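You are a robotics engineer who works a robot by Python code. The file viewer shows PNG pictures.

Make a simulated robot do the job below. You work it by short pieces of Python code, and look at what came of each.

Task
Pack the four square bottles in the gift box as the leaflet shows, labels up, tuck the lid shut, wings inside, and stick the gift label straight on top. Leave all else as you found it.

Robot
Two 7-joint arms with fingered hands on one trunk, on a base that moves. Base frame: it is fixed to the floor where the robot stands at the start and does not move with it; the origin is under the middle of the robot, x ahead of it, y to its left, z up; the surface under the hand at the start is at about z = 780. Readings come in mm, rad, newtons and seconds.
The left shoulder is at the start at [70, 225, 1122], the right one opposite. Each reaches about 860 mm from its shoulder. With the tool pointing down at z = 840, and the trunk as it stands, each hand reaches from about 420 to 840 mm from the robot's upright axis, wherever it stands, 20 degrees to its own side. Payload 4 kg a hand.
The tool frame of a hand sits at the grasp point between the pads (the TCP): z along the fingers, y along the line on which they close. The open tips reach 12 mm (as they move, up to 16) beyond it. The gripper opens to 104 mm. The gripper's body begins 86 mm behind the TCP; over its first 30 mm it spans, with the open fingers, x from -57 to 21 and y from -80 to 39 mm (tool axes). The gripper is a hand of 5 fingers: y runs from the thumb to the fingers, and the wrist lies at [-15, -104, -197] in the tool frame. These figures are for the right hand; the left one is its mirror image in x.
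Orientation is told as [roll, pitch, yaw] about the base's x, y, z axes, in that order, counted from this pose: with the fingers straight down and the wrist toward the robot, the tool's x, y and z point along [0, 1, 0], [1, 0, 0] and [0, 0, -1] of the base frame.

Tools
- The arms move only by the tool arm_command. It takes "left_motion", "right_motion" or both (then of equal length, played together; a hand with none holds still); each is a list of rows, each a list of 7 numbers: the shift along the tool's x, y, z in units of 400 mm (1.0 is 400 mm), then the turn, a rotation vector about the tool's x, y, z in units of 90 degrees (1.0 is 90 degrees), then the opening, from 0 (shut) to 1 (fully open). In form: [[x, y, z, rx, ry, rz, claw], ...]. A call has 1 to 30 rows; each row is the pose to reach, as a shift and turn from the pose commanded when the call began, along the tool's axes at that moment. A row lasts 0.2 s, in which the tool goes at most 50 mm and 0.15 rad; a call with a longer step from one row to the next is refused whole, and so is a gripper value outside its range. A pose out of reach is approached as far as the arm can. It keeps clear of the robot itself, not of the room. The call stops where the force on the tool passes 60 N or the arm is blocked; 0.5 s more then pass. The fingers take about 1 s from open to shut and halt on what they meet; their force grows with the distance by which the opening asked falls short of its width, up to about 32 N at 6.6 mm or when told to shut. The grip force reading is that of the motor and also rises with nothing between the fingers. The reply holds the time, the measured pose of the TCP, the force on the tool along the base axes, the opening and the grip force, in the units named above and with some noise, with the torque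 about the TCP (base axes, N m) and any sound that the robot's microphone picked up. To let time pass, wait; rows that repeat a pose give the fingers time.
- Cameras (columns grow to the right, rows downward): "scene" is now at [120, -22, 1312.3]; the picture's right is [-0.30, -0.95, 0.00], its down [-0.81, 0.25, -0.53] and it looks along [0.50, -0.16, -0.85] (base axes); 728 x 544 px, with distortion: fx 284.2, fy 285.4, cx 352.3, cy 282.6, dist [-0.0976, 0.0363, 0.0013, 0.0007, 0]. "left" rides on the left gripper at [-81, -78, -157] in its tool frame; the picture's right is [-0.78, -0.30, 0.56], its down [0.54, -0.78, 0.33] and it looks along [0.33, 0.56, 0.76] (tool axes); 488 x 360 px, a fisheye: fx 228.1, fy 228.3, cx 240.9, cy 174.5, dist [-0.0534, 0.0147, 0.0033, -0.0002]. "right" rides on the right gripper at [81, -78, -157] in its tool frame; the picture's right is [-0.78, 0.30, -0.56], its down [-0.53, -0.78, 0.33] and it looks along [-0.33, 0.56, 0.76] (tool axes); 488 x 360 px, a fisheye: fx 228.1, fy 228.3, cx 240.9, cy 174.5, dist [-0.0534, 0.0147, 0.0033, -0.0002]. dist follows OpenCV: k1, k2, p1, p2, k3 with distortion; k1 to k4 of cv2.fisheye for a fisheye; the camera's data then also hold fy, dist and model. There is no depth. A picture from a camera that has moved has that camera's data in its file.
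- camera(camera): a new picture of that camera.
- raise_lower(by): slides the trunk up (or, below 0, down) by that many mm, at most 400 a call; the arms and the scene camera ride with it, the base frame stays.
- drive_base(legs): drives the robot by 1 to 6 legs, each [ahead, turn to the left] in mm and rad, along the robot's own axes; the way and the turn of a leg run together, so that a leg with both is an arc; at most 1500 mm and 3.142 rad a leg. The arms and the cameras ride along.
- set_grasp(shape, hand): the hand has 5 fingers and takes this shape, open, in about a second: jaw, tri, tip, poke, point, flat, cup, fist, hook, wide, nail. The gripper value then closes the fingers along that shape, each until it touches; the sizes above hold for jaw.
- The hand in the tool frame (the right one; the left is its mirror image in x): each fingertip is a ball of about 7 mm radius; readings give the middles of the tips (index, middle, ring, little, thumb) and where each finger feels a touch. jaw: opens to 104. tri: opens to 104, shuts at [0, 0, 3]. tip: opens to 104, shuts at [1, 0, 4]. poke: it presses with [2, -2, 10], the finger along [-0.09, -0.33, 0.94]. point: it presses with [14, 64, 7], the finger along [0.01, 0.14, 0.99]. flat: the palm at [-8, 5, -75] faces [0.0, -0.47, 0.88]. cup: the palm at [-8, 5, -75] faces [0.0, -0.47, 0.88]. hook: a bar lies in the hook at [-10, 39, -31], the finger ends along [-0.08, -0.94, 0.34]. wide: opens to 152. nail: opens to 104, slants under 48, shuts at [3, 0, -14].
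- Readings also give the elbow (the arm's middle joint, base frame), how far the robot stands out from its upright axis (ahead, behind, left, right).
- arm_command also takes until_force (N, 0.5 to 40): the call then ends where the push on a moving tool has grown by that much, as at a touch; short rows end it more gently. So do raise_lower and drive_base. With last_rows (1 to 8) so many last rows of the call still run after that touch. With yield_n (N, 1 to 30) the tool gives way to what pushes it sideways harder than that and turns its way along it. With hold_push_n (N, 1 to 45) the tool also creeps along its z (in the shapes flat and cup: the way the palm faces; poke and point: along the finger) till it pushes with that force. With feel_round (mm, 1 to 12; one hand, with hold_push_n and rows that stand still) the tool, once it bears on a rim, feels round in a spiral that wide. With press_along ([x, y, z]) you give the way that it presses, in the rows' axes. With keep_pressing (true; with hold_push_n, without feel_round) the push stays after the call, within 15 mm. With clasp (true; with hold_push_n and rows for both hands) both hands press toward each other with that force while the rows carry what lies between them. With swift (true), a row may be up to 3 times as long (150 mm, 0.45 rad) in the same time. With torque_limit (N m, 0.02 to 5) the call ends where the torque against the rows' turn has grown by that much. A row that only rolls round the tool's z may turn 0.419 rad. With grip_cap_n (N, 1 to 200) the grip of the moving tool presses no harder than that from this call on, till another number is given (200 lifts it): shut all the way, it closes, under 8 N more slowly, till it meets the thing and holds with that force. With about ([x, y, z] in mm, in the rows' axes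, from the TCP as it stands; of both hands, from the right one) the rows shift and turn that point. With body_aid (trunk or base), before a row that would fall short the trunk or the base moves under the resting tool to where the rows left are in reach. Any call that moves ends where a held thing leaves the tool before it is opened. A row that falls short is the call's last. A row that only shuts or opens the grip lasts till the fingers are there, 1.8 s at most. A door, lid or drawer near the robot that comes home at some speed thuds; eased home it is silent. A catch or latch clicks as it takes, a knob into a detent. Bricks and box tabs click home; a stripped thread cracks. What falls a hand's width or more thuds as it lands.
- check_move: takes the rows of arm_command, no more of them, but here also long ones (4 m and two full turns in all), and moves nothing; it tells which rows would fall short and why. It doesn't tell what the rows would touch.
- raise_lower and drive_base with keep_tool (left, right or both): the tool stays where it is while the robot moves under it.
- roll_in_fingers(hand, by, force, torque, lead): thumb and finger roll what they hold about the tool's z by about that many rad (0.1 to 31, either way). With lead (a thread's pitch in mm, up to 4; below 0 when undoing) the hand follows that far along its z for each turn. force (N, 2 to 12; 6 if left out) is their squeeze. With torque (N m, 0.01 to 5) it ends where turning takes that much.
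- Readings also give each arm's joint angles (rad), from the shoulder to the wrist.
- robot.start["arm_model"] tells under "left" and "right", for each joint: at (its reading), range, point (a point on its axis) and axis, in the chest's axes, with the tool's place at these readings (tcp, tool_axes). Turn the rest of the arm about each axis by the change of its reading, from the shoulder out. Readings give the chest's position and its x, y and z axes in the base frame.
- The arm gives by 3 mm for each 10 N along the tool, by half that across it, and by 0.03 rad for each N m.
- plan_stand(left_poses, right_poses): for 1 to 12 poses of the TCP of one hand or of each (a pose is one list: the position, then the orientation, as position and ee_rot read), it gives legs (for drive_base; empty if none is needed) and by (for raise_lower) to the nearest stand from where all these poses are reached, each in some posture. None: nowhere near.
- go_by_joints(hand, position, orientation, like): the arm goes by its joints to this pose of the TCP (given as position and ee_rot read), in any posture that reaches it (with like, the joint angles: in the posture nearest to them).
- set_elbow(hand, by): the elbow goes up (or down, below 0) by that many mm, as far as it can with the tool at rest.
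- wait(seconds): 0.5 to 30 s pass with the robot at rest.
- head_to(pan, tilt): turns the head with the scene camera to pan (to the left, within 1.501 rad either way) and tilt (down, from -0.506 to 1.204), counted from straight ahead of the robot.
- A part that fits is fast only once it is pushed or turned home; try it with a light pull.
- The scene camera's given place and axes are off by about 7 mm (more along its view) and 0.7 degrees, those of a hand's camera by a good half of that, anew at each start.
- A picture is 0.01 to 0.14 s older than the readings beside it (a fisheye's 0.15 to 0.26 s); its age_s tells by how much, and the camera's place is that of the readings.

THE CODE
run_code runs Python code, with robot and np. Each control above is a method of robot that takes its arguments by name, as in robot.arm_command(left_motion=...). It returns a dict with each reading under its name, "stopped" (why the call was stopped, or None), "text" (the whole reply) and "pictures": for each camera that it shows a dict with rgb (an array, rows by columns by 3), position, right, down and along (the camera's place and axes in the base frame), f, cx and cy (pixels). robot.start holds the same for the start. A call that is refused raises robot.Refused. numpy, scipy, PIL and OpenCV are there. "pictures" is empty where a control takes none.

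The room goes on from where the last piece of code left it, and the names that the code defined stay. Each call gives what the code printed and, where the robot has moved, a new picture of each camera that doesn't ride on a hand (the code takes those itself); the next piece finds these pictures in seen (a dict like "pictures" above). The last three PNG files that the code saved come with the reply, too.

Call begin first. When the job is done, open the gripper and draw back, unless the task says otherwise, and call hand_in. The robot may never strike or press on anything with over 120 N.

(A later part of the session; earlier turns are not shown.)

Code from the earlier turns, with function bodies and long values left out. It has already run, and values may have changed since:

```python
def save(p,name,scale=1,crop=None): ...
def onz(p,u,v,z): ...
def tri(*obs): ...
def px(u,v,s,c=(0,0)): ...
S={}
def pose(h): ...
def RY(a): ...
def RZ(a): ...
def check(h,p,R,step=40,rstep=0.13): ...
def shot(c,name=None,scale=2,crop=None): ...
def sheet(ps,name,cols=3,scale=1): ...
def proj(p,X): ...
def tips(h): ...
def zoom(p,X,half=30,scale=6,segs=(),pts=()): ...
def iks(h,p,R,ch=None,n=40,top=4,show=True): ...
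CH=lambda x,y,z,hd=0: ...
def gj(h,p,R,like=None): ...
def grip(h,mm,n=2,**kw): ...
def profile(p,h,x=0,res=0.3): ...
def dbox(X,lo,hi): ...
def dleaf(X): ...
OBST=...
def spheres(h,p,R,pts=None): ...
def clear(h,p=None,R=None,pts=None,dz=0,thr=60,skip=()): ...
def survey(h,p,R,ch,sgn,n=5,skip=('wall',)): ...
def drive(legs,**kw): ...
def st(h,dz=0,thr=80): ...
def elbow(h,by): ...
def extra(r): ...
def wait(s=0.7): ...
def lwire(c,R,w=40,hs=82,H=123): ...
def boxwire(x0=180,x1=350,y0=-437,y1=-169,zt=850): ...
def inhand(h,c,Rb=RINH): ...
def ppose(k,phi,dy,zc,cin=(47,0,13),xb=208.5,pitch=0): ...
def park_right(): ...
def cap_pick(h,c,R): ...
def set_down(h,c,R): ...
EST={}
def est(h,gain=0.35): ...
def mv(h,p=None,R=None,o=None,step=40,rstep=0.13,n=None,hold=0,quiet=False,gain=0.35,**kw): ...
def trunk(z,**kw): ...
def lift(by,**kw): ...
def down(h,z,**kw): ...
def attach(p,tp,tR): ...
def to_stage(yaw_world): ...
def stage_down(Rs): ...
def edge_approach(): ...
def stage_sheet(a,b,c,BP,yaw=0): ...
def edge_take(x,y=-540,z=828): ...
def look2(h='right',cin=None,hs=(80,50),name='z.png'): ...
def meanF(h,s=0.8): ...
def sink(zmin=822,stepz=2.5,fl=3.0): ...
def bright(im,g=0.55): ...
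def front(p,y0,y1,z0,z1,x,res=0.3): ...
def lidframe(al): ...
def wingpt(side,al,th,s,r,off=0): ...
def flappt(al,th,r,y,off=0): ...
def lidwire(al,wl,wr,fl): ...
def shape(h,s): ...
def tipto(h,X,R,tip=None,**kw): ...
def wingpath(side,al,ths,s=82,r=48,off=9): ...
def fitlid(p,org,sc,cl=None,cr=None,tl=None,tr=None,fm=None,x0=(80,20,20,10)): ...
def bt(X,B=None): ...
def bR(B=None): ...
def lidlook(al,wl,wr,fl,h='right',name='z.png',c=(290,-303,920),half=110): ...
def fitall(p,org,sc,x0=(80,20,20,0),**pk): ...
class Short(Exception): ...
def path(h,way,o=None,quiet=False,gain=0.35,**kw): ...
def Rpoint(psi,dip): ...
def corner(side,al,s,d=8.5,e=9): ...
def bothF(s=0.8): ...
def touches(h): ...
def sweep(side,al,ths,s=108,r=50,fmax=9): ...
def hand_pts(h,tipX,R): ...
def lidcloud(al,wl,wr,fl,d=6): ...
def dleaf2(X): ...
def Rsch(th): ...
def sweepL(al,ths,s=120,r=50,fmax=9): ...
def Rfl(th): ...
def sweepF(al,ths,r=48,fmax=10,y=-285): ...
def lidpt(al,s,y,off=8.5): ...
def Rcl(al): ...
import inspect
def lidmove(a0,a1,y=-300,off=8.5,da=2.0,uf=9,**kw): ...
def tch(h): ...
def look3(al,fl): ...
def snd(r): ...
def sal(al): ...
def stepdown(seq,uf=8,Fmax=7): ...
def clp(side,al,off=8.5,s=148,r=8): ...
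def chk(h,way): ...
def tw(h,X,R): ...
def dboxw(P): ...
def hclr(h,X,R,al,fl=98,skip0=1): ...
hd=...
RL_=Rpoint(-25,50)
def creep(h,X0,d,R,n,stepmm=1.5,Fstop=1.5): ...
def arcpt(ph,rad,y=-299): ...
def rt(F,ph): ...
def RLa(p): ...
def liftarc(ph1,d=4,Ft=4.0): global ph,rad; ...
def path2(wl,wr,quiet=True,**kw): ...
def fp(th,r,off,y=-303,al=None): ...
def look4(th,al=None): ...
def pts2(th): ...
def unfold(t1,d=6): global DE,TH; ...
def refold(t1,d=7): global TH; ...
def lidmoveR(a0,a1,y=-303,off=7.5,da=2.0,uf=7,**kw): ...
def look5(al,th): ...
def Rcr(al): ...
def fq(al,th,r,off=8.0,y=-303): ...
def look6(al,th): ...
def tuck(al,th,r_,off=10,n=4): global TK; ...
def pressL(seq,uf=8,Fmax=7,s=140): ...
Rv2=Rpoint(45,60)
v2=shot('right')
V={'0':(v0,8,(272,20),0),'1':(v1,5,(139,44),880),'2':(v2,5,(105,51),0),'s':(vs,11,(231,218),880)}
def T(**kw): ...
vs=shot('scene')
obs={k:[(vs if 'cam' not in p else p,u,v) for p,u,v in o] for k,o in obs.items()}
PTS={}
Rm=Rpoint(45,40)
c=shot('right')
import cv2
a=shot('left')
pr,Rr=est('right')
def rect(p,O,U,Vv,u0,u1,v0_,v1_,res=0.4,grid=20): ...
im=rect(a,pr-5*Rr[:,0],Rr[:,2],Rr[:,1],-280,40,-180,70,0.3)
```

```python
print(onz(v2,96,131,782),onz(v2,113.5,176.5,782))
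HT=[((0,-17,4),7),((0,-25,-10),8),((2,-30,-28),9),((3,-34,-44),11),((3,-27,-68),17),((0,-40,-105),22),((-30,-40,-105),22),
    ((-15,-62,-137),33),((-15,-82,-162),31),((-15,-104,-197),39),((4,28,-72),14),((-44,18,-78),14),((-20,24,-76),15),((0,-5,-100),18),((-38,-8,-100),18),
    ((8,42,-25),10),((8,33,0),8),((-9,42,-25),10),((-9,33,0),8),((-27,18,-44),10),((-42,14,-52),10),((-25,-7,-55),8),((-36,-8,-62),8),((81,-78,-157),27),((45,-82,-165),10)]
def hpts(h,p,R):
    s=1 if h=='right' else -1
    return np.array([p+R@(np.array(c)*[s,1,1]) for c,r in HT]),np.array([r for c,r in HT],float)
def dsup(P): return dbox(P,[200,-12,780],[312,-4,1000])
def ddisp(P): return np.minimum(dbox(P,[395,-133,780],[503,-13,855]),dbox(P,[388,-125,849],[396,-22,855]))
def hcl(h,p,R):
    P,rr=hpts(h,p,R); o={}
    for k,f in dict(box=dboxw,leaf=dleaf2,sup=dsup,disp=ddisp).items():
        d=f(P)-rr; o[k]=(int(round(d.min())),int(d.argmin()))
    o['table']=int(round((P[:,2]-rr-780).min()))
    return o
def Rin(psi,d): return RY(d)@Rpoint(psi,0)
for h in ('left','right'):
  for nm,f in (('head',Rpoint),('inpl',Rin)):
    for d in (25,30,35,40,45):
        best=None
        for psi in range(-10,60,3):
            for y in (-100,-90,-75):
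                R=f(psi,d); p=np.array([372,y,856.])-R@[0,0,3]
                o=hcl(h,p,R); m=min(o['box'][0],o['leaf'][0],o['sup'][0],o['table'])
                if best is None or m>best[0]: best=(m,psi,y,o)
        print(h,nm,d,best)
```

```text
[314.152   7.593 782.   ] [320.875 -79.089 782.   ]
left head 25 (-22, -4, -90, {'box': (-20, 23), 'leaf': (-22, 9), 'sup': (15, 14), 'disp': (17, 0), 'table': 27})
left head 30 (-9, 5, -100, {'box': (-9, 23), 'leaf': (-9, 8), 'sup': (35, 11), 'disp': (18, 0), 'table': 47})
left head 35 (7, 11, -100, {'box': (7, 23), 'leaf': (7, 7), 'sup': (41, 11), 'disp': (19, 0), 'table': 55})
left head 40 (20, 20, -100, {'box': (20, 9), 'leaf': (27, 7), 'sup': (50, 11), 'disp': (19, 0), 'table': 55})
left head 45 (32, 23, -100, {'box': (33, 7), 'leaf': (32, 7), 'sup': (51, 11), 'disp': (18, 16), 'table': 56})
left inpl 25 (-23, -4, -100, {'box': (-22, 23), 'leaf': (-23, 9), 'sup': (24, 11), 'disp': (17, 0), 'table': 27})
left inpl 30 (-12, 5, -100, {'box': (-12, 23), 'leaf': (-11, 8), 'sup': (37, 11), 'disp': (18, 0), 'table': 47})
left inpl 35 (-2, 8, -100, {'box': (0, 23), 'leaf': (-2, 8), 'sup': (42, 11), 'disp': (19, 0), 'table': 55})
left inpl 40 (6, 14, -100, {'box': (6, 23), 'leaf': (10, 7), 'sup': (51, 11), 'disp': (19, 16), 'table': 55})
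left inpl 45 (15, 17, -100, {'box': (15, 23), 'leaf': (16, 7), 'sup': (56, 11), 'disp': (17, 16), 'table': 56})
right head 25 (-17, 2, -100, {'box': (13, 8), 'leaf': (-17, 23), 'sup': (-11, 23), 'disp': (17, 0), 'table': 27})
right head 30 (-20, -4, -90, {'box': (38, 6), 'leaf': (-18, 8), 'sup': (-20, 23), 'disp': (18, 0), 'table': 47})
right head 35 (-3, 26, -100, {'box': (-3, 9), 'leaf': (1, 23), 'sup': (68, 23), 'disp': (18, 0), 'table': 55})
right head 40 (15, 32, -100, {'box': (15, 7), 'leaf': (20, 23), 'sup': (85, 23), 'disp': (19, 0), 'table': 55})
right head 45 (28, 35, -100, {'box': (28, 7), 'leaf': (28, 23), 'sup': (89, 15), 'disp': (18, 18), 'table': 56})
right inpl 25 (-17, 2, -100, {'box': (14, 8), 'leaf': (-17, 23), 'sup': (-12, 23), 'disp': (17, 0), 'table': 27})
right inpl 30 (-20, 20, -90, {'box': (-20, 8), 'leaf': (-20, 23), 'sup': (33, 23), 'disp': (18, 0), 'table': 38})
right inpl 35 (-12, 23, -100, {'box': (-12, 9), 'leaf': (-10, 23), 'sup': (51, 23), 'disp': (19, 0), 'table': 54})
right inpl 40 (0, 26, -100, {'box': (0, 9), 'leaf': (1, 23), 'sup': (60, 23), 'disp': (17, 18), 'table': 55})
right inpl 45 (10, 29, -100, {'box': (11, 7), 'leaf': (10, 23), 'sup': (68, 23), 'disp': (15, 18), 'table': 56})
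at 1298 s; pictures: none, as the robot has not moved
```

```python
OBST['lid']=lambda X: dbox(X,[181,-430,845],[349,-178,850])
def fore(h):
    e=np.array(S[h+'_elbow']); p,R=pose(h); w=p+R@np.array([-15 if h=='right' else 15,-104,-197])
    P=np.array([w+(e-w)*t for t in np.linspace(0.15,1,10)])
    return dict(box=round((dboxw(P)-45).min()),leaf=round((dleaf2(P)-45).min()),table=round((dbox(P,[102,-780,700],[766,416,780])-45).min()),elbow=e.round())
mv('left',*tw('left',[90,-130,1060],Rpoint(-25,55)),quiet=True); st('left')
trunk(1330,keep_tool='both'); EST.clear()
RK=Rpoint(34,42); PK=np.array([374,-96,855.8])-RK@[0,0,3.5]
hd=np.array([np.cos(np.radians(34)),np.sin(np.radians(34)),0])
grip('right',28,grip_cap_n=12)
for off in (PK,PK-45*hd,PK-45*hd+[0,0,50]): print(hcl('right',off,RK))
print(check('right',PK,RK).split('\n')[0])
mv('right',PK-50*hd+[0,0,70],RK,quiet=True); print(fore('right'),S['right_joint angles'])
mv('right',PK-45*hd+[0,0,25],RK,quiet=True,until_force=4); print(fore('right'),S['right_joint angles'])
LAB=np.array([[361.7,-36,855.8],[361.7,-112.4,855.8],[476.2,-112.1,855.8],[476.2,-35.7,855.8],[361.7,-36,855.8]])
def looklab(name='l0.png',W=None,X=None):
    W=[LAB] if W is None else W
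    X=tips('right')[[0,1,4]].mean(0) if X is None else X
    bothF(0.5)
    b=shot('scene'); a=shot('left'); c=shot('right'); P=tips('right')[[0,1,4]]
    sheet([zoom(c,X,88,5,segs=W,pts=P),zoom(b,X+[30,0,0],55,8,segs=W,pts=P)],name,2)
    return a,b,c
a,b,c=looklab()
save(np.hstack([a['rgb'],c['rgb']]),'l2.png',2)
```

```text
Traceback (most recent call last):
  File "code156", line 6, in <module>
    mv('left',*tw('left',[90,-130,1060],Rpoint(-25,55)),quiet=True); st('left')
    ~~^^^^^^^^^^^^^^^^^^^^^^^^^^^^^^^^^^^^^^^^^^^^^^^^^^^^^^^^^^^^^
  File "code46", line 26, in mv
    return path(h,interp(p0,R0,p,R,step,rstep,n)+[(p,R)]*hold,o,quiet,gain,**kw)
  File "code76", line 8, in path
    if not t.startswith('every'): raise Short(t.split('\n')[0])
                                  ^^^^^^^^^^^^^^^^^^^^^^^^^^^^^
Short: left hand would fall short: row 2, 3, 4, 5 (row 2: joint 4 at its end (1 is at the shoulder); short by 19.0 mm and 0.017 rad; the last pose is in reach with the trunk moved by 100.0 mm; with body_aid the robot looks for a place from which the rows are in reach)
at 1298 s; pictures: scene
```

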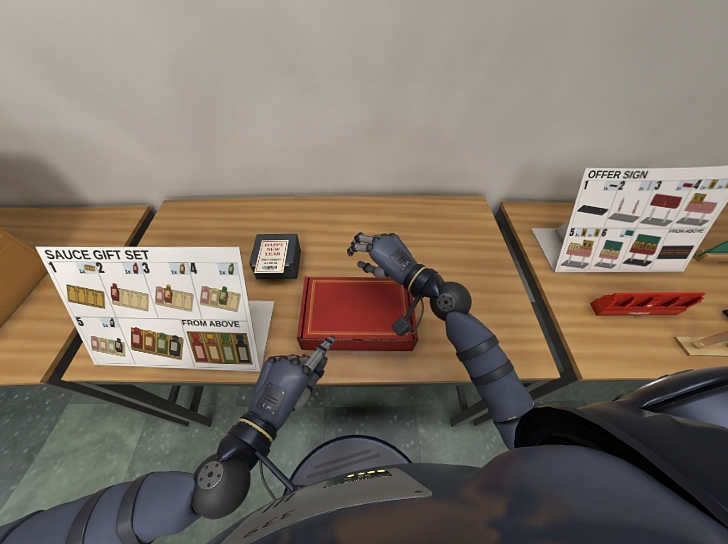

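```python
trunk(1340)
mv('left',*tw('left',[140,-90,1060],Rpoint(-25,50)),quiet=True); st('left')
RK=Rpoint(34,42); PK=np.array([374,-96,855.8])-RK@[0,0,3.5]
hd=np.array([np.cos(np.radians(34)),np.sin(np.radians(34)),0])
grip('right',28,grip_cap_n=12)
for off in (PK,PK-45*hd,PK-45*hd+[0,0,50]): print(hcl('right',off,RK))
print(check('right',PK,RK).split('\n')[0])
LAB=np.array([[361.7,-36,855.8],[361.7,-112.4,855.8],[476.2,-112.1,855.8],[476.2,-35.7,855.8],[361.7,-36,855.8]])
def looklab(name='l0.png',W=None,X=None):
    W=[LAB] if W is None else W
    X=tips('right')[[0,1,4]].mean(0) if X is None else X
    bothF(0.5)
    b=shot('scene'); a=shot('left'); c=shot('right'); P=tips('right')[[0,1,4]]
    sheet([zoom(c,X,88,5,segs=W,pts=P),zoom(b,X+[30,0,0],55,8,segs=W,pts=P)],name,2)
    return a,b,c
mv('right',PK-50*hd+[0,0,70],RK,quiet=True); print(fore('right'),S['right_joint angles'])
mv('right',PK-45*hd+[0,0,25],RK,quiet=True,until_force=4); print(fore('right'),S['right_joint angles'])
a,b,c=looklab()
save(np.hstack([a['rgb'],c['rgb']]),'l2.png',2)
```

```text
chest [-211.4, -297.3, 1338.1] None
  q [0.337, 1.351, -1.344, 2.339, -1.318, -0.524, 2.122] elbow [-251.0, 254.1, 1253.7] chest z 1338.2 {}
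right pos [330.6, -300.6, 1039.0] rpy [-0.002, -0.872, 0.788] F [1.2, -0.2, -0.2] gap 27.1 grip 0.2 stop None
  tips [[8.8, 21.1, 3.8], [-8.9, 21.8, 3.1], [-25.4, -6.3, -54.7], [-35.0, -8.0, -60.9], [0.3, -22.7, 2.9]]
{'box': (21, 7), 'leaf': (21, 23), 'sup': (87, 23), 'disp': (17, 0), 'table': 56}
{'box': (9, 3), 'leaf': (58, 23), 'sup': (91, 16), 'disp': (33, 18), 'table': 56}
{'box': (48, 1), 'leaf': (57, 10), 'sup': (91, 16), 'disp': (64, 0), 'table': 106}
every row is in reach
Traceback (most recent call last):
  File "code157", line 16, in <module>
    mv('right',PK-50*hd+[0,0,70],RK,quiet=True); print(fore('right'),S['right_joint angles'])
    ~~^^^^^^^^^^^^^^^^^^^^^^^^^^^^^^^^^^^^^^^^^
  File "code46", line 26, in mv
    return path(h,interp(p0,R0,p,R,step,rstep,n)+[(p,R)]*hold,o,quiet,gain,**kw)
  File "code76", line 8, in path
    if not t.startswith('every'): raise Short(t.split('\n')[0])
                                  ^^^^^^^^^^^^^^^^^^^^^^^^^^^^^
Short: right hand would fall short: row 6 (row 6: the arm would meet the robot's body; short by 19.0 mm and 0.017 rad; another posture of the arm reaches the last pose; with body_aid the robot looks for a place from which the rows are in reach)
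at 1302 s; pictures: scene
```

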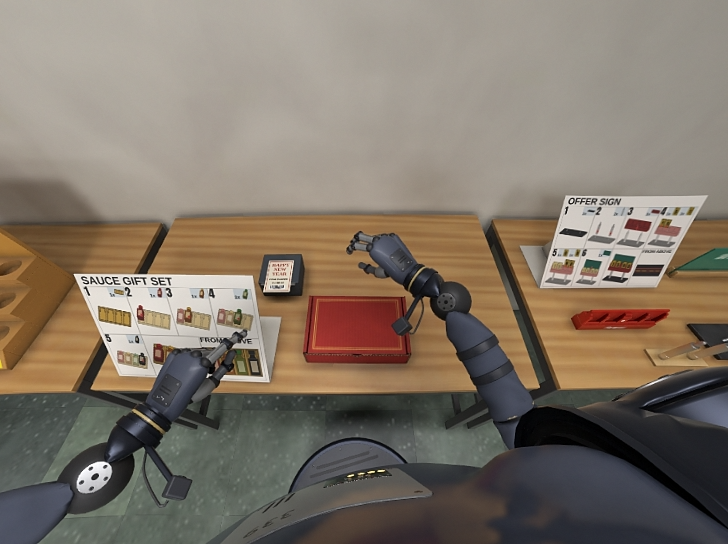

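```python
print(S['right_elbow'],S['right_joint angles'])
elbow('right',70); EST.clear()
print(S['right_elbow'],S['right_joint angles'])
print(chk('right',[(PK-50*hd+[0,0,70],RK),(PK-45*hd+[0,0,25],RK),(PK-25*hd,RK),(PK,RK),(PK+[-50,0,40],RK)]))
o=iks('right',PK,RK,top=6)
```

```text
[-92.4, -594.3, 1026.3] [-0.154, 0.29, -0.07, 2.026, -2.026, 0.456, 2.344]
  >> right hand out of reach, approached as far as the arm can: row 1
  q [-0.093, 0.581, -0.302, 2.028, -2.435, 0.197, 2.96] elbow [-46.3, -668.6, 1063.0] chest z 1338.2 {}
[-46.3, -668.6, 1063.0] [-0.093, 0.581, -0.302, 2.028, -2.435, 0.197, 2.96]
right hand would fall short: row 1 (row 1: the arm would meet the robot's body; short by 18.0 mm and 0.017 rad; another posture of the arm reaches the last pose; with body_aid the robot looks for a place from which the rows are in reach)
14 solutions
   0.57 [ 0.71  0.17 -1.62  1.02  2.    0.85 -0.89] elbow [ 129. -477. 1088.]
   0.57 [ 0.62  0.17 -1.46  1.02 -1.26 -0.77  2.21] elbow [ 111. -481. 1073.]
   0.57 [ 0.75  0.17 -1.7   1.02  2.06  0.88 -0.86] elbow [ 137. -474. 1095.]
   0.57 [ 0.77  0.16 -1.76  1.02 -1.04 -0.91  2.3 ] elbow [ 143. -471. 1101.]
   0.48 [ 0.39  0.08 -0.96  1.02  1.47  0.51 -0.98] elbow [  49. -472. 1037.]
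   0.45 [ 0.34  0.04 -0.85  1.02 -1.8  -0.44  2.19] elbow [  34. -465. 1032.]
at 1303 s; pictures: scene
```

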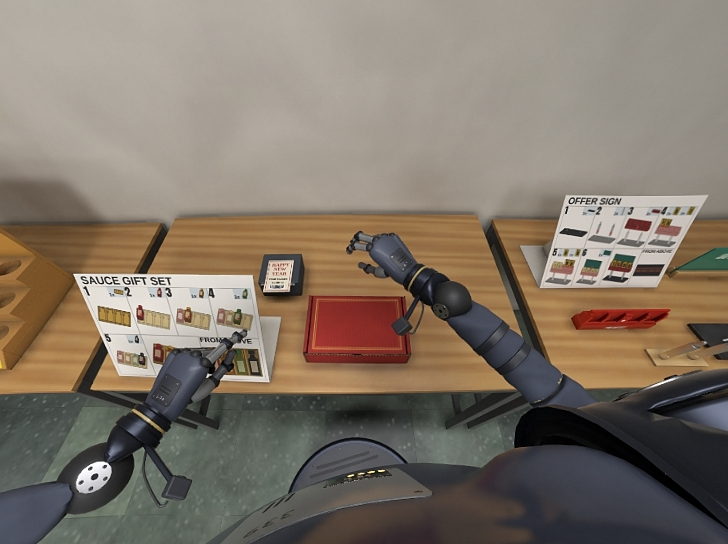

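```python
Pt=np.array([340,-340,1010.])
o=iks('right',Pt,RK,top=8)
c_=[x for x in o if x[1][5]<-0.4 and x[1][4]<0]
print(c_[0][1])
gj('right',Pt,RK,like=c_[0][1]); EST.clear()
print(chk('right',[(PK-50*hd+[0,0,70],RK),(PK-45*hd+[0,0,25],RK),(PK-25*hd,RK),(PK,RK),(PK+[-50,0,40],RK)]))
```

```text
16 solutions
   0.49 [ 0.76  1.08 -1.59  2.02 -1.04 -0.83  2.11] elbow [ 102. -738. 1212.]
   0.49 [ 0.52  1.07 -1.3   2.02  2.1   0.73 -1.11] elbow [  76. -743. 1188.]
   0.49 [ 0.63  1.08 -1.44  2.02 -1.04 -0.78  2.07] elbow [  88. -741. 1200.]
   0.49 [ 0.68  1.08 -1.49  2.02  2.1   0.8  -1.06] elbow [  93. -740. 1204.]
   0.49 [-0.16  0.62 -0.33  2.02 -0.39 -0.22  0.91] elbow [ -61. -683. 1066.]
   0.49 [ 0.61  1.07 -1.41  2.02  2.1   0.77 -1.08] elbow [  86. -742. 1197.]
   0.49 [-0.18  0.54 -0.26  2.02 -0.06 -0.21  0.52] elbow [ -75. -665. 1054.]
   0.49 [-0.23  0.31 -0.07  2.02  0.74 -0.3  -0.45] elbow [-110. -606. 1027.]
[ 0.757  1.08  -1.586  2.02  -1.036 -0.833  2.112]
right pos [341.4, -340.9, 1009.7] rpy [-0.004, -0.838, 0.597] F [0.0, 1.0, -1.1] gap 27.2 grip 0.0 stop None
  q [0.681, 1.079, -1.496, 2.018, -1.045, -0.801, 2.087] elbow [91.6, -741.0, 1202.0]
every row is in reach
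at 1306 s; pictures: scene
```

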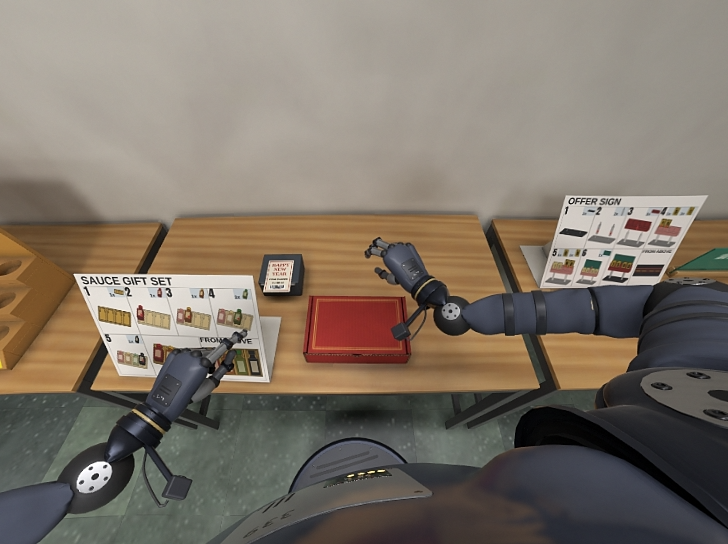

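```python
for off in ([-35,-10,60],[-35,0,25],[-32,0,0]): print(hcl('right',PK+off,RK))
mv('right',PK+[-40,-60,90],RK,quiet=True); print(fore('right'),S['right_joint angles'])
mv('right',PK+[-35,-5,40],RK,quiet=True,until_force=4); print(fore('right'),S['right_joint angles'])
r=mv('right',PK+[-32,0,0],RK,quiet=True,until_force=3,step=8); print(r['stopped'],fore('right'),tch('right'))
a,b,c=looklab()
save(np.hstack([a['rgb'],c['rgb']]),'l2.png',2)
print(tips('right').round(1))
```

```text
{'box': (65, 1), 'leaf': (43, 10), 'sup': (78, 16), 'disp': (68, 0), 'table': 116}
{'box': (44, 3), 'leaf': (47, 23), 'sup': (69, 15), 'disp': (52, 18), 'table': 81}
{'box': (21, 7), 'leaf': (36, 23), 'sup': (70, 15), 'disp': (29, 18), 'table': 56}
{'box': 126, 'leaf': 229, 'table': 194, 'elbow': array([ 133., -579., 1110.])} [0.682, 0.492, -1.527, 1.644, -0.941, -0.932, 1.868]
{'box': 81, 'leaf': 168, 'table': 149, 'elbow': array([ 122., -516., 1086.])} [0.658, 0.279, -1.545, 1.33, -1.045, -0.902, 1.995]
None {'box': 45, 'leaf': 152, 'table': 113, 'elbow': array([ 113., -488., 1074.])} [None, None, None, None, None]
[[ 347.9  -78.7  871.9]
 [ 357.8  -93.4  872.7]
 [ 316.  -141.8  890.5]
 [ 316.6 -152.9  893.3]
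 [ 327.6 -102.3  839.9]]
at 1314 s; pictures: scene, l0.png, l2.png
```

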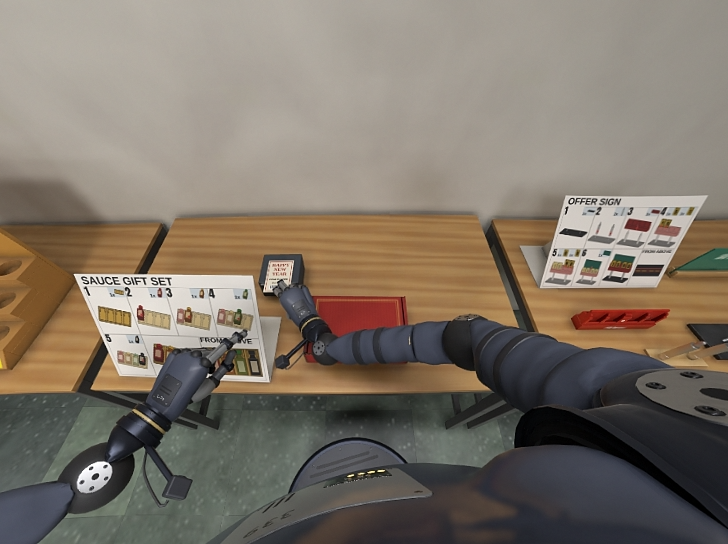

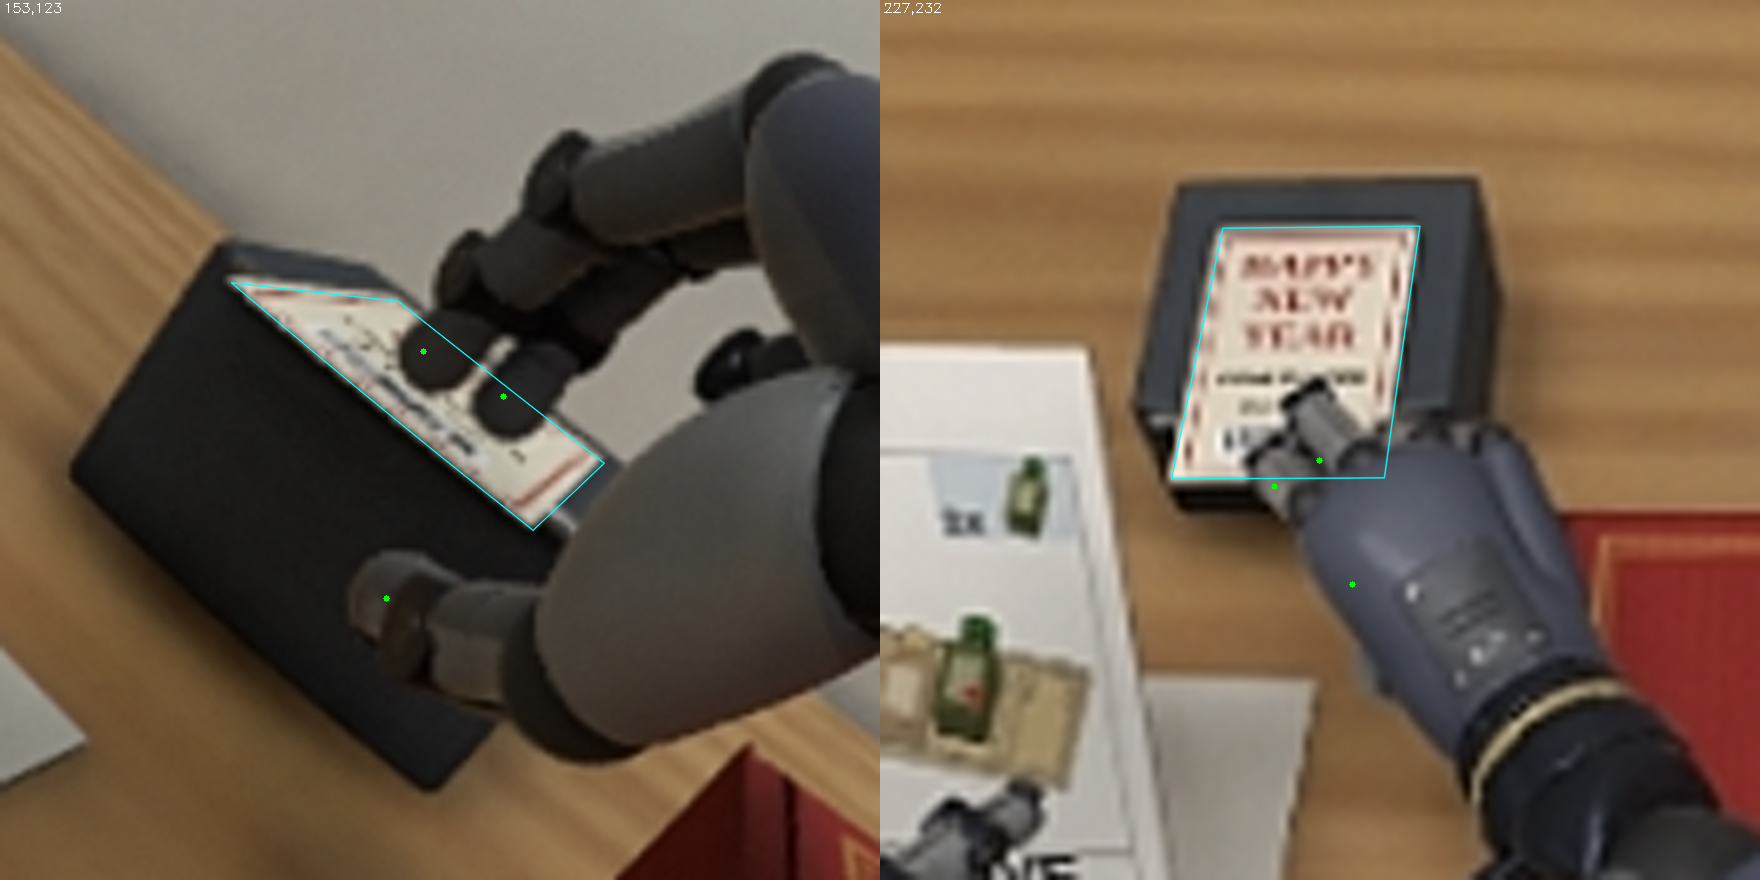

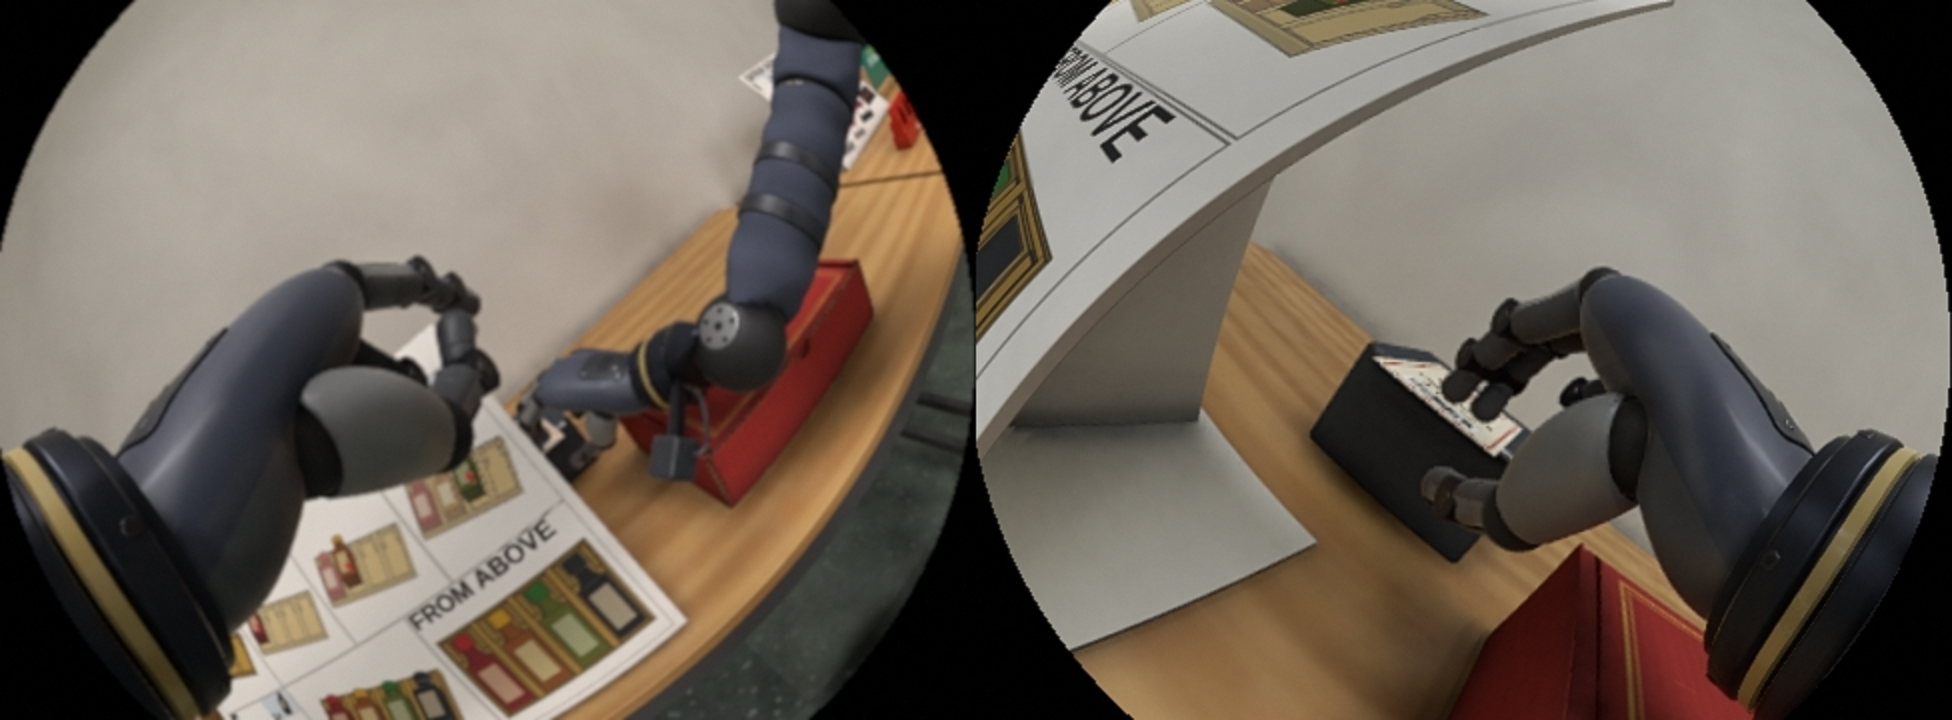

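```python
r=mv('right',PK+[0,0,0],RK,quiet=True,until_force=3,step=6); print(r['stopped'],tch('right'),bothF()[1])
grip('right',13,n=3)
print(tips('right')[[0,1,4]].round(1),tch('right'))
a,b,c=looklab('l1.png')
for dz in (2,4,6,8):
    r=mv('right',PK+[0,0,dz],RK,quiet=True,until_force=3); F=bothF()[1]
    print(dz,r['stopped'],tips('right')[4].round(1),tch('right'),F,snd(r))
    if np.linalg.norm(F)>1.5: break
a,b,c=looklab()
```

```text
None [None, None, None, None, None] [-0.06  0.08  0.3 ]
right pos [369.9, -96.6, 856.5] rpy [0.011, -0.836, 0.588] F [-0.3, -0.8, -0.1] gap 12.3 grip 0.0 stop None
  tips [[8.6, 14.2, 4.2], [-8.5, 13.6, 3.4], [-25.4, -7.4, -55.7], [-35.8, -7.8, -62.2], [-0.4, -16.4, 2.9]]
[[ 375.6  -82.4  864.3]
 [ 384.3  -97.1  864.2]
 [ 362.7 -101.8  842.4]] [None, None, None, None, None]
2 None [ 364.4 -102.3  847.3] [None, None, None, None, None] [ 0.22 -0.11 -0.02] []
4 None [ 364.6 -102.8  849.5] [None, None, None, None, None] [-0.17 -0.08 -0.03] []
6 None [ 365.1 -102.   851.4] [None, None, None, None, None] [-0.31 -0.03 -0.29] []
8 None [ 364.6 -101.7  852.7] [None, None, None, None, None] [ 0.57 -0.01 -0.13] []
at 1324 s; pictures: scene, l1.png, l0.png
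```

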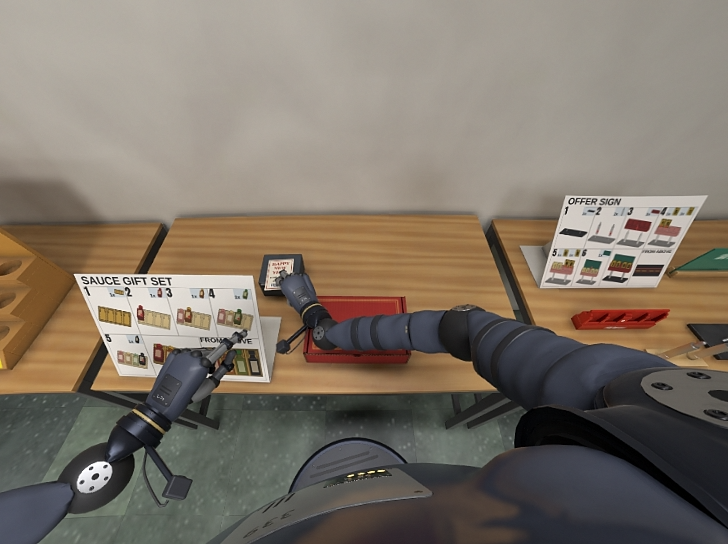

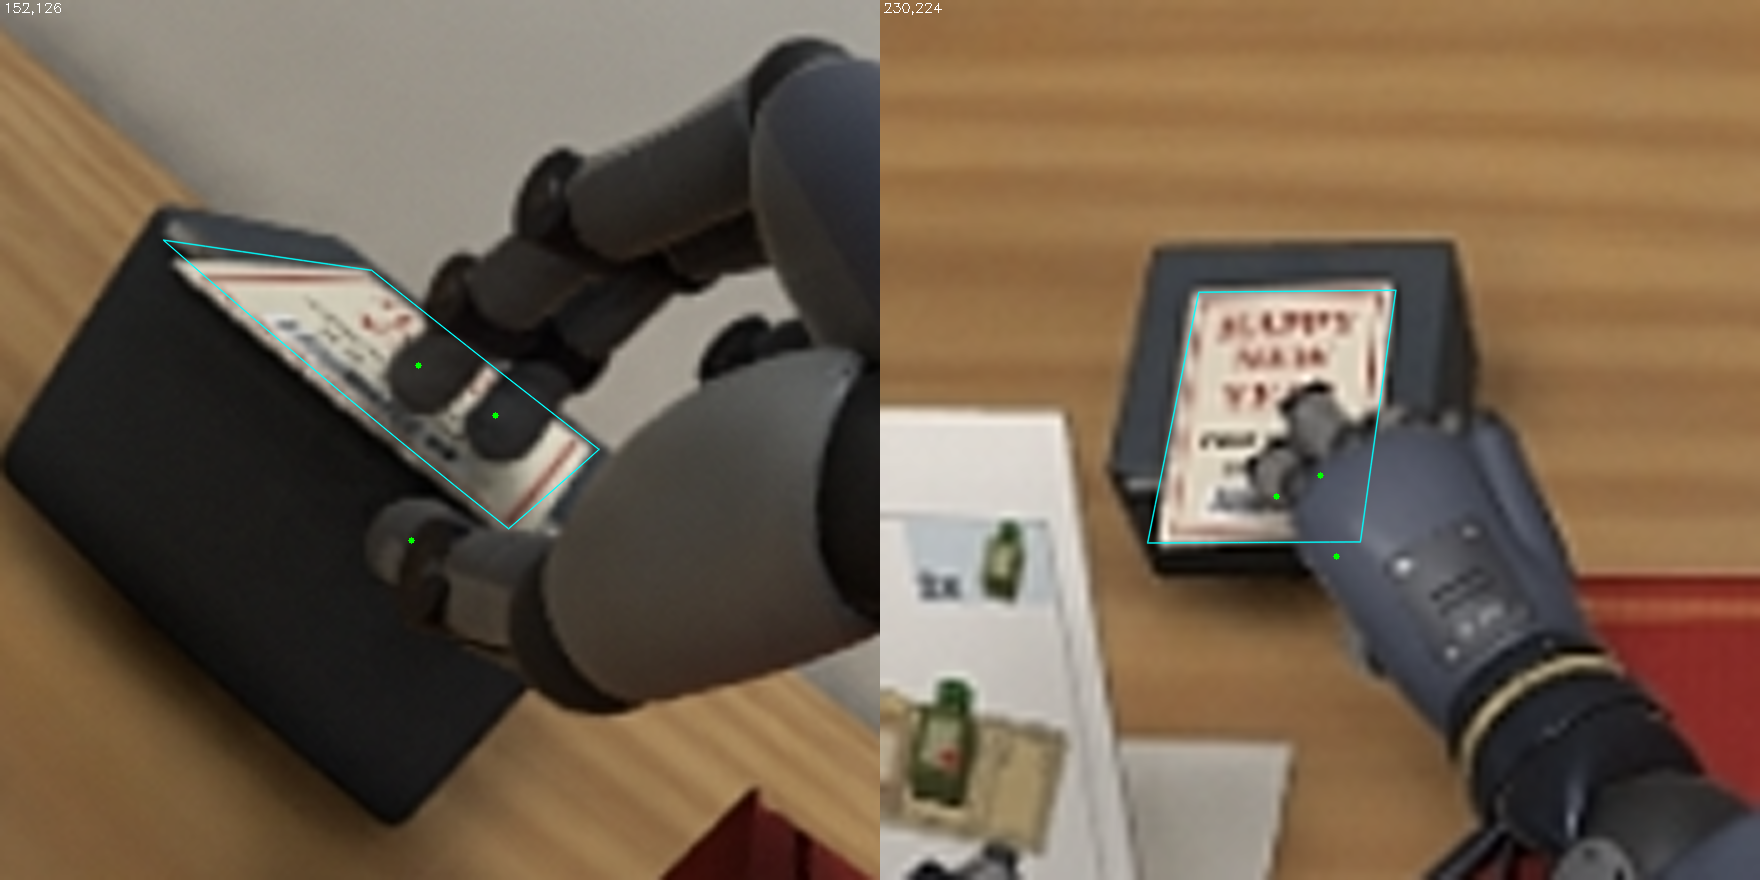

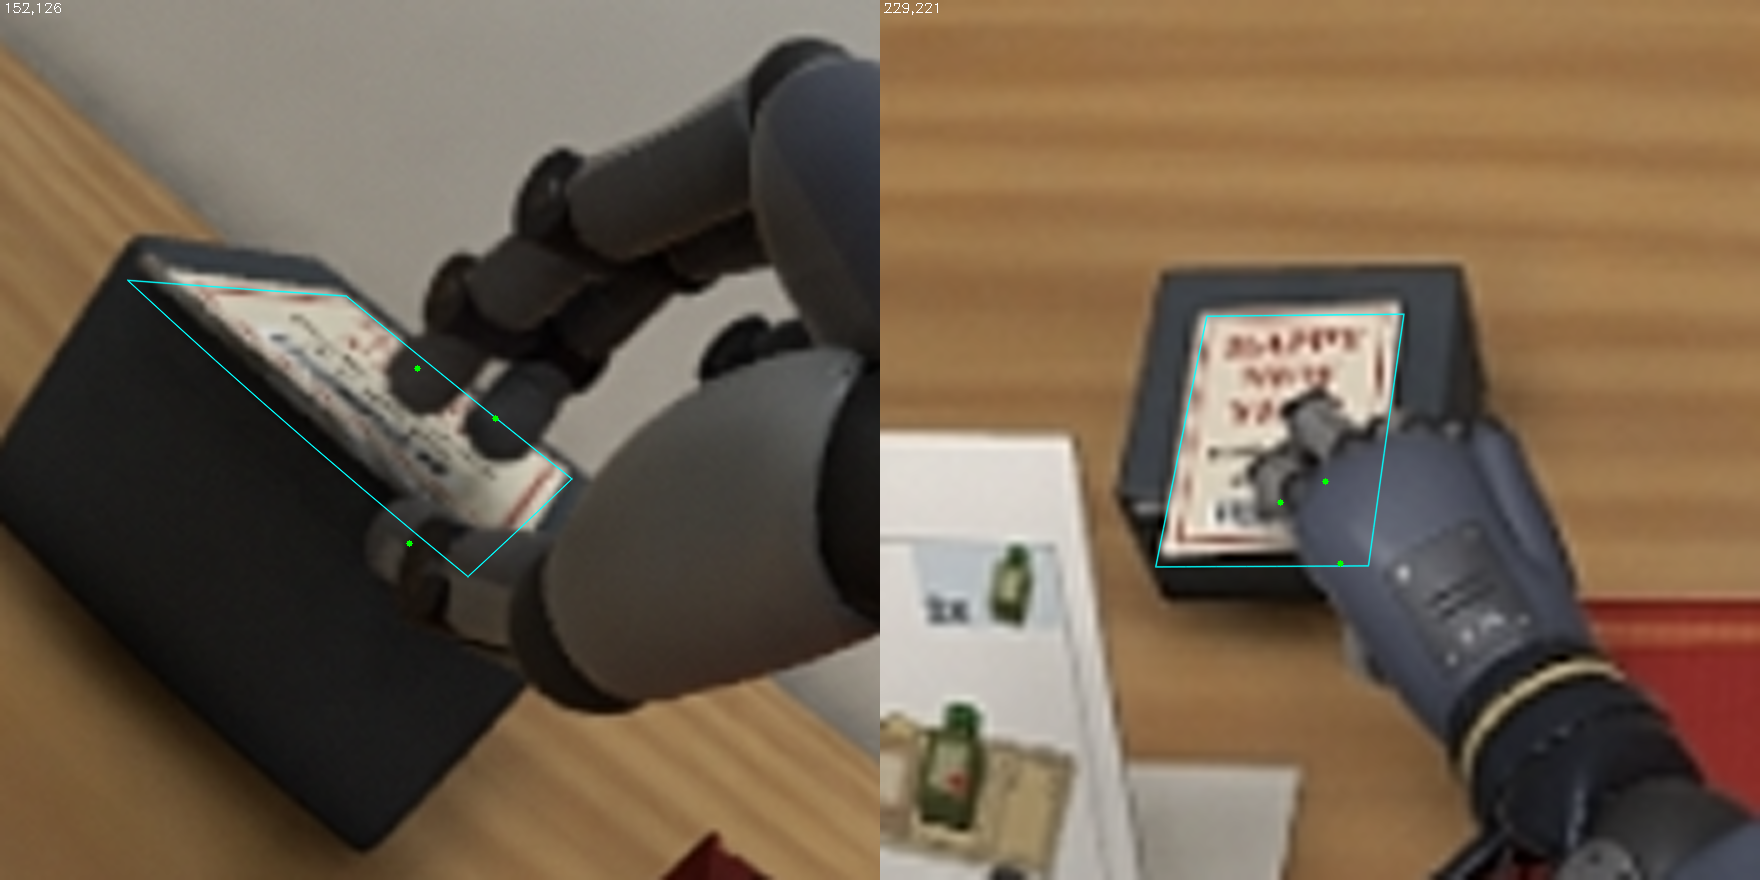

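```python
X=np.array([372,-80,858.])
sheet([zoom(c,X,55,12),],'l0.png',1)
sheet([zoom(a,X,40,12),zoom(b,X+[30,0,0],40,12)],'l1.png',2)
```

```text
at 1324 s; pictures: l0.png, l1.png
```

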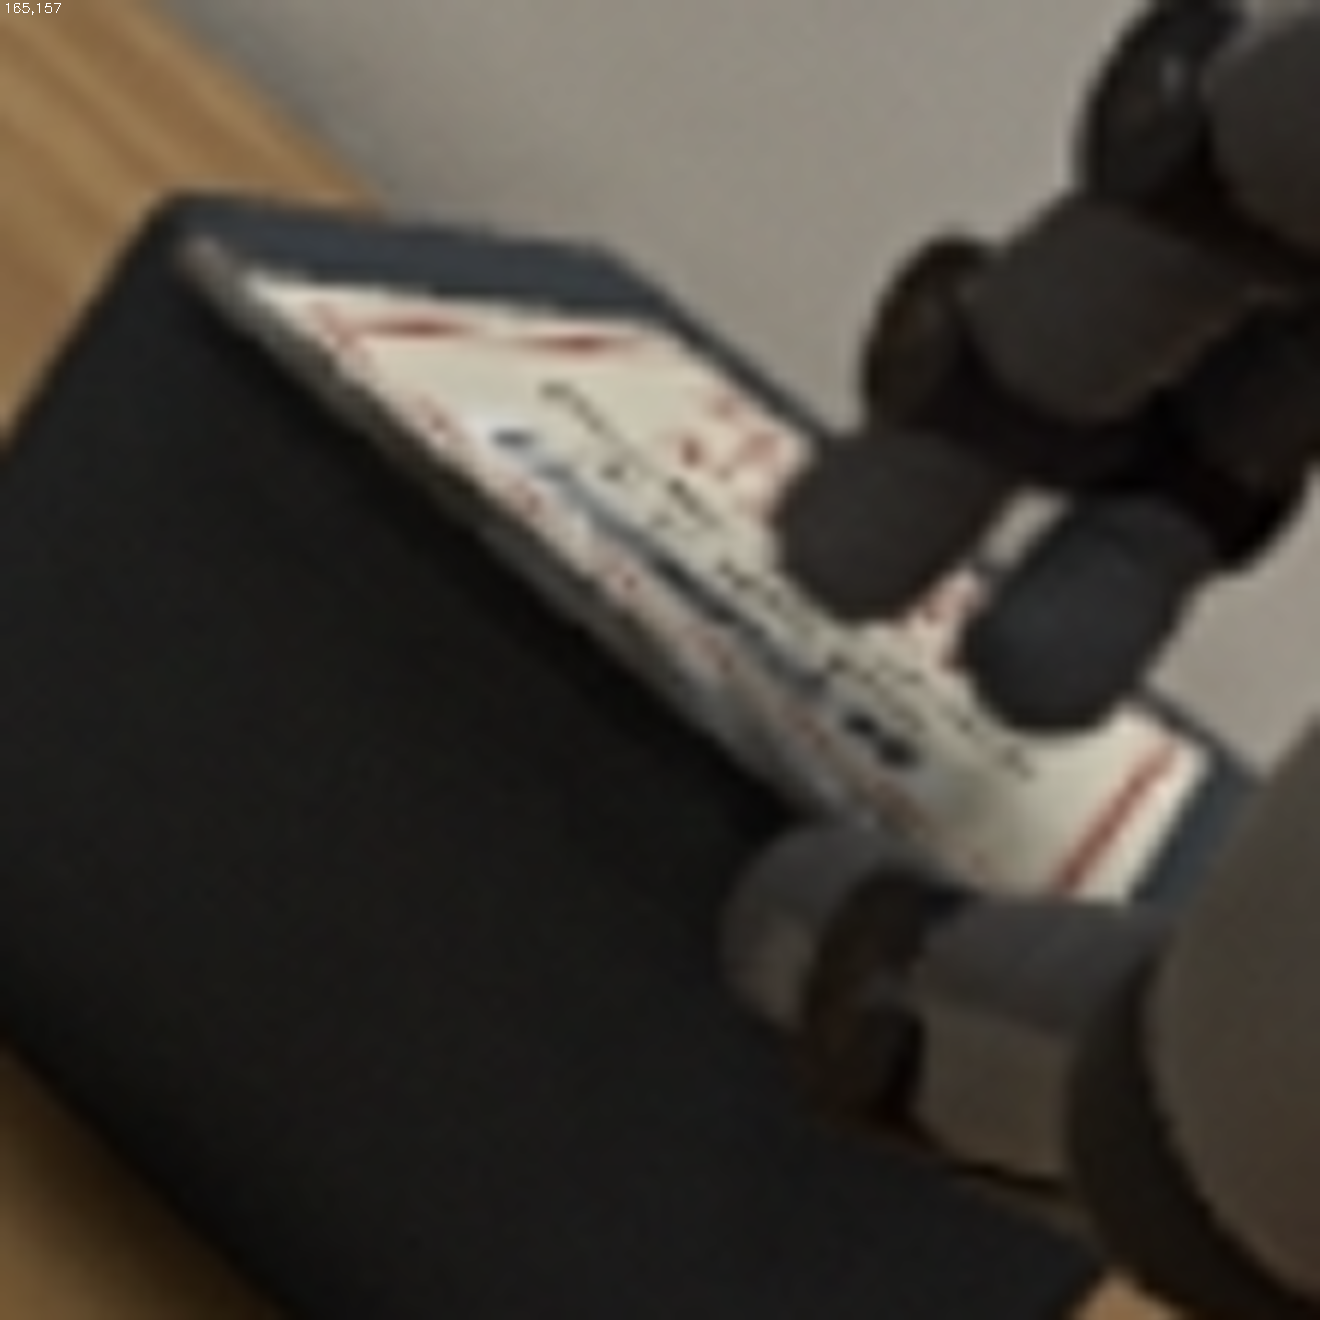

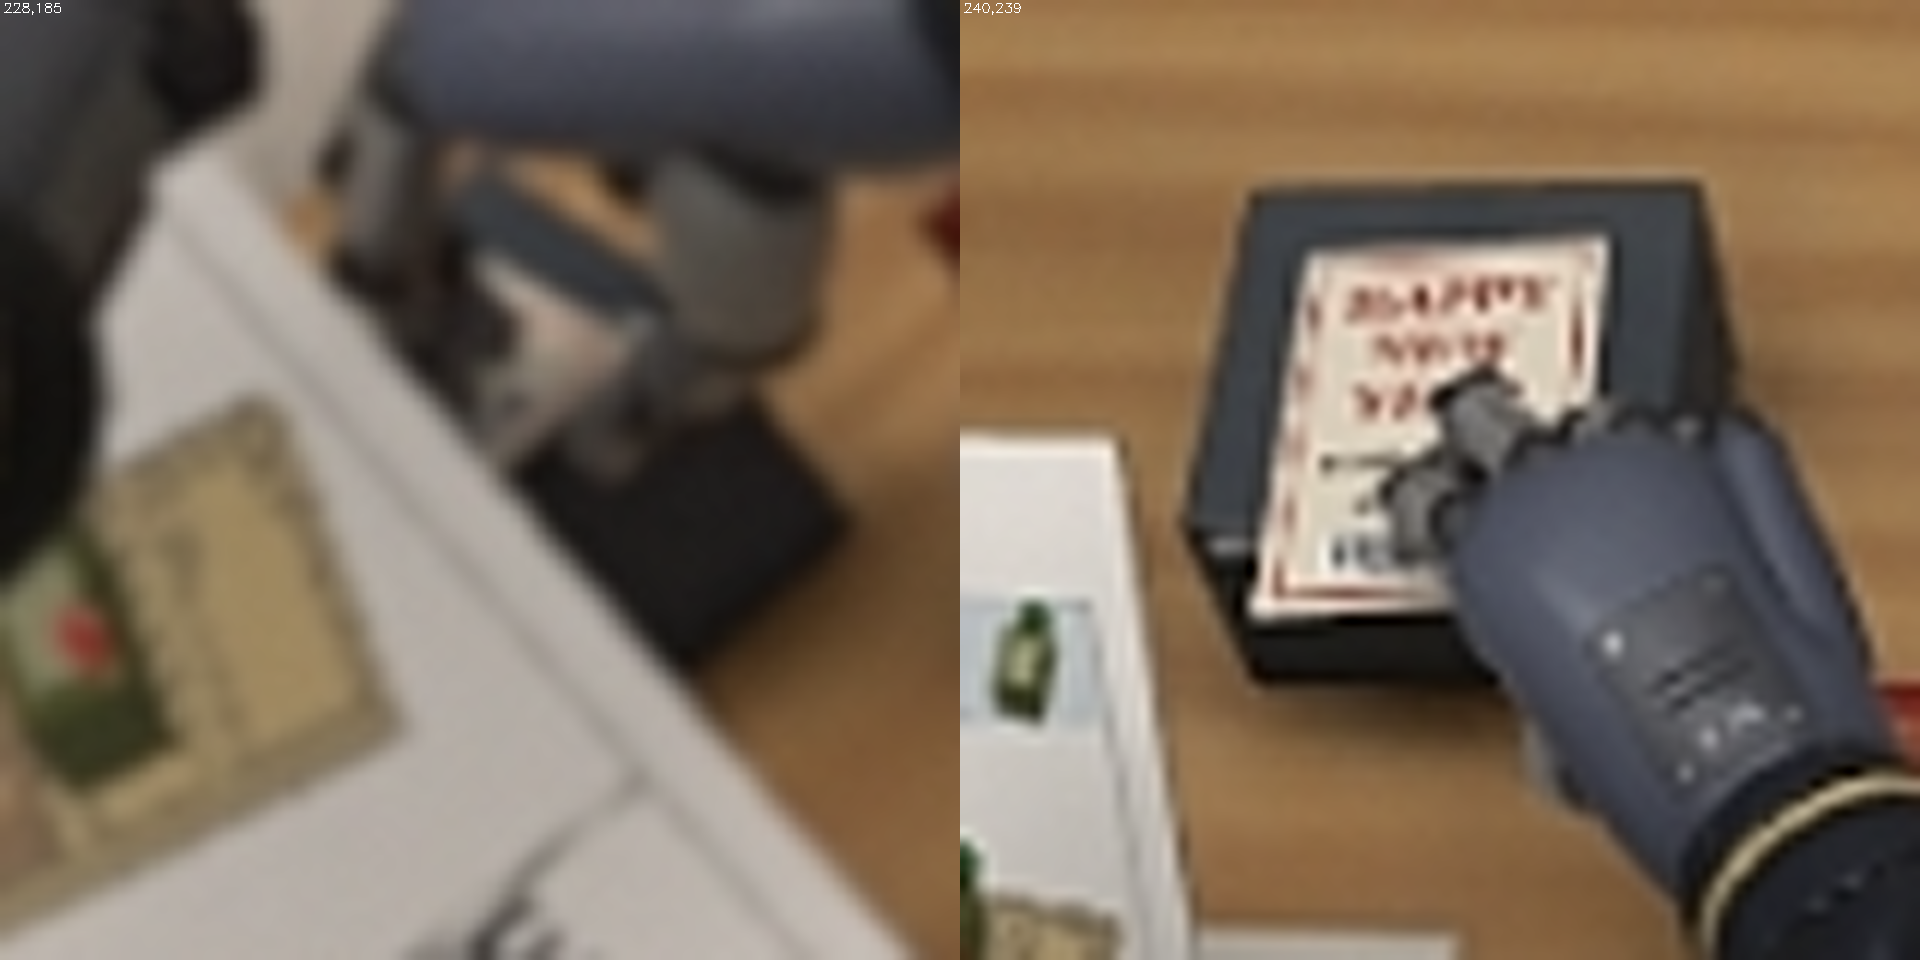

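```python
def oc(u,v): return (c,*px(u,v,12,(165,157)))
def ob(u,v): return (b,*px(u-960,v,12,(240,239)))
for k,o in dict(NL=(oc(240,283),ob(1251,617)),FL=(oc(662,322),ob(1309,250)),FR=(oc(1208,757),ob(1609,236)),
                dFLt=(oc(165,200),ob(1183,525)),dRLt=(oc(600,245),ob(1252,187)),bar=(oc(190,245),ob(1208,543))).items():
    X_,res=tri(*o); print(k,X_.round(1),res)
print(tips('right')[[0,1,4]].round(1))
```

```text
NL [363.3 -39.9 860.9] [0.5, 0.5]
FL [478.8 -32.8 855.8] [0.1, 0.1]
FR [ 482.6 -110.   855.7] [0.2, 0.2]
dFLt [395.8 -14.8 852.2] [0.2, 0.2]
dRLt [502.  -13.4 853.7] [0.0, 0.0]
bar [390.3 -22.  852.4] [0.1, 0.1]
[[ 376.8  -82.7  873.6]
 [ 385.4  -97.5  873.7]
 [ 364.6 -101.6  852.8]]
at 1324 s; pictures: none, as the robot has not moved
```

```python
r=mv('right',PK+[0,0,4],RK,quiet=True,step=2)
grip('right',24,n=3)
r=mv('right',PK+[0,0,2],RK,quiet=True,step=2)
a,b,c=looklab('l1.png')
PK2=np.array([381,-98,859.])-RK@[0,0,3.5]
print(hcl('right',PK2,RK))
r=mv('right',PK2+[0,0,-1],RK,quiet=True,step=3,until_force=3)
print(tips('right')[[0,1,4]].round(1),tch('right'))
a,b,c=looklab()
```

```text
right pos [371.1, -97.2, 863.5] rpy [0.0, -0.834, 0.59] F [0.5, -0.2, 0.6] gap 21.4 grip 0.0 stop None
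  tips [[9.5, 18.9, 3.2], [-8.7, 19.1, 4.3], [-24.7, -6.6, -55.0], [-35.8, -7.8, -62.2], [0.1, -19.0, 2.5]]
{'box': (24, 7), 'leaf': (22, 23), 'sup': (88, 23), 'disp': (9, 0), 'table': 59}
[[ 386.9  -82.6  871.6]
 [ 397.9  -97.2  871. ]
 [ 370.8 -104.9  843.8]] [None, None, None, None, None]
at 1329 s; pictures: scene, l1.png, l0.png
```

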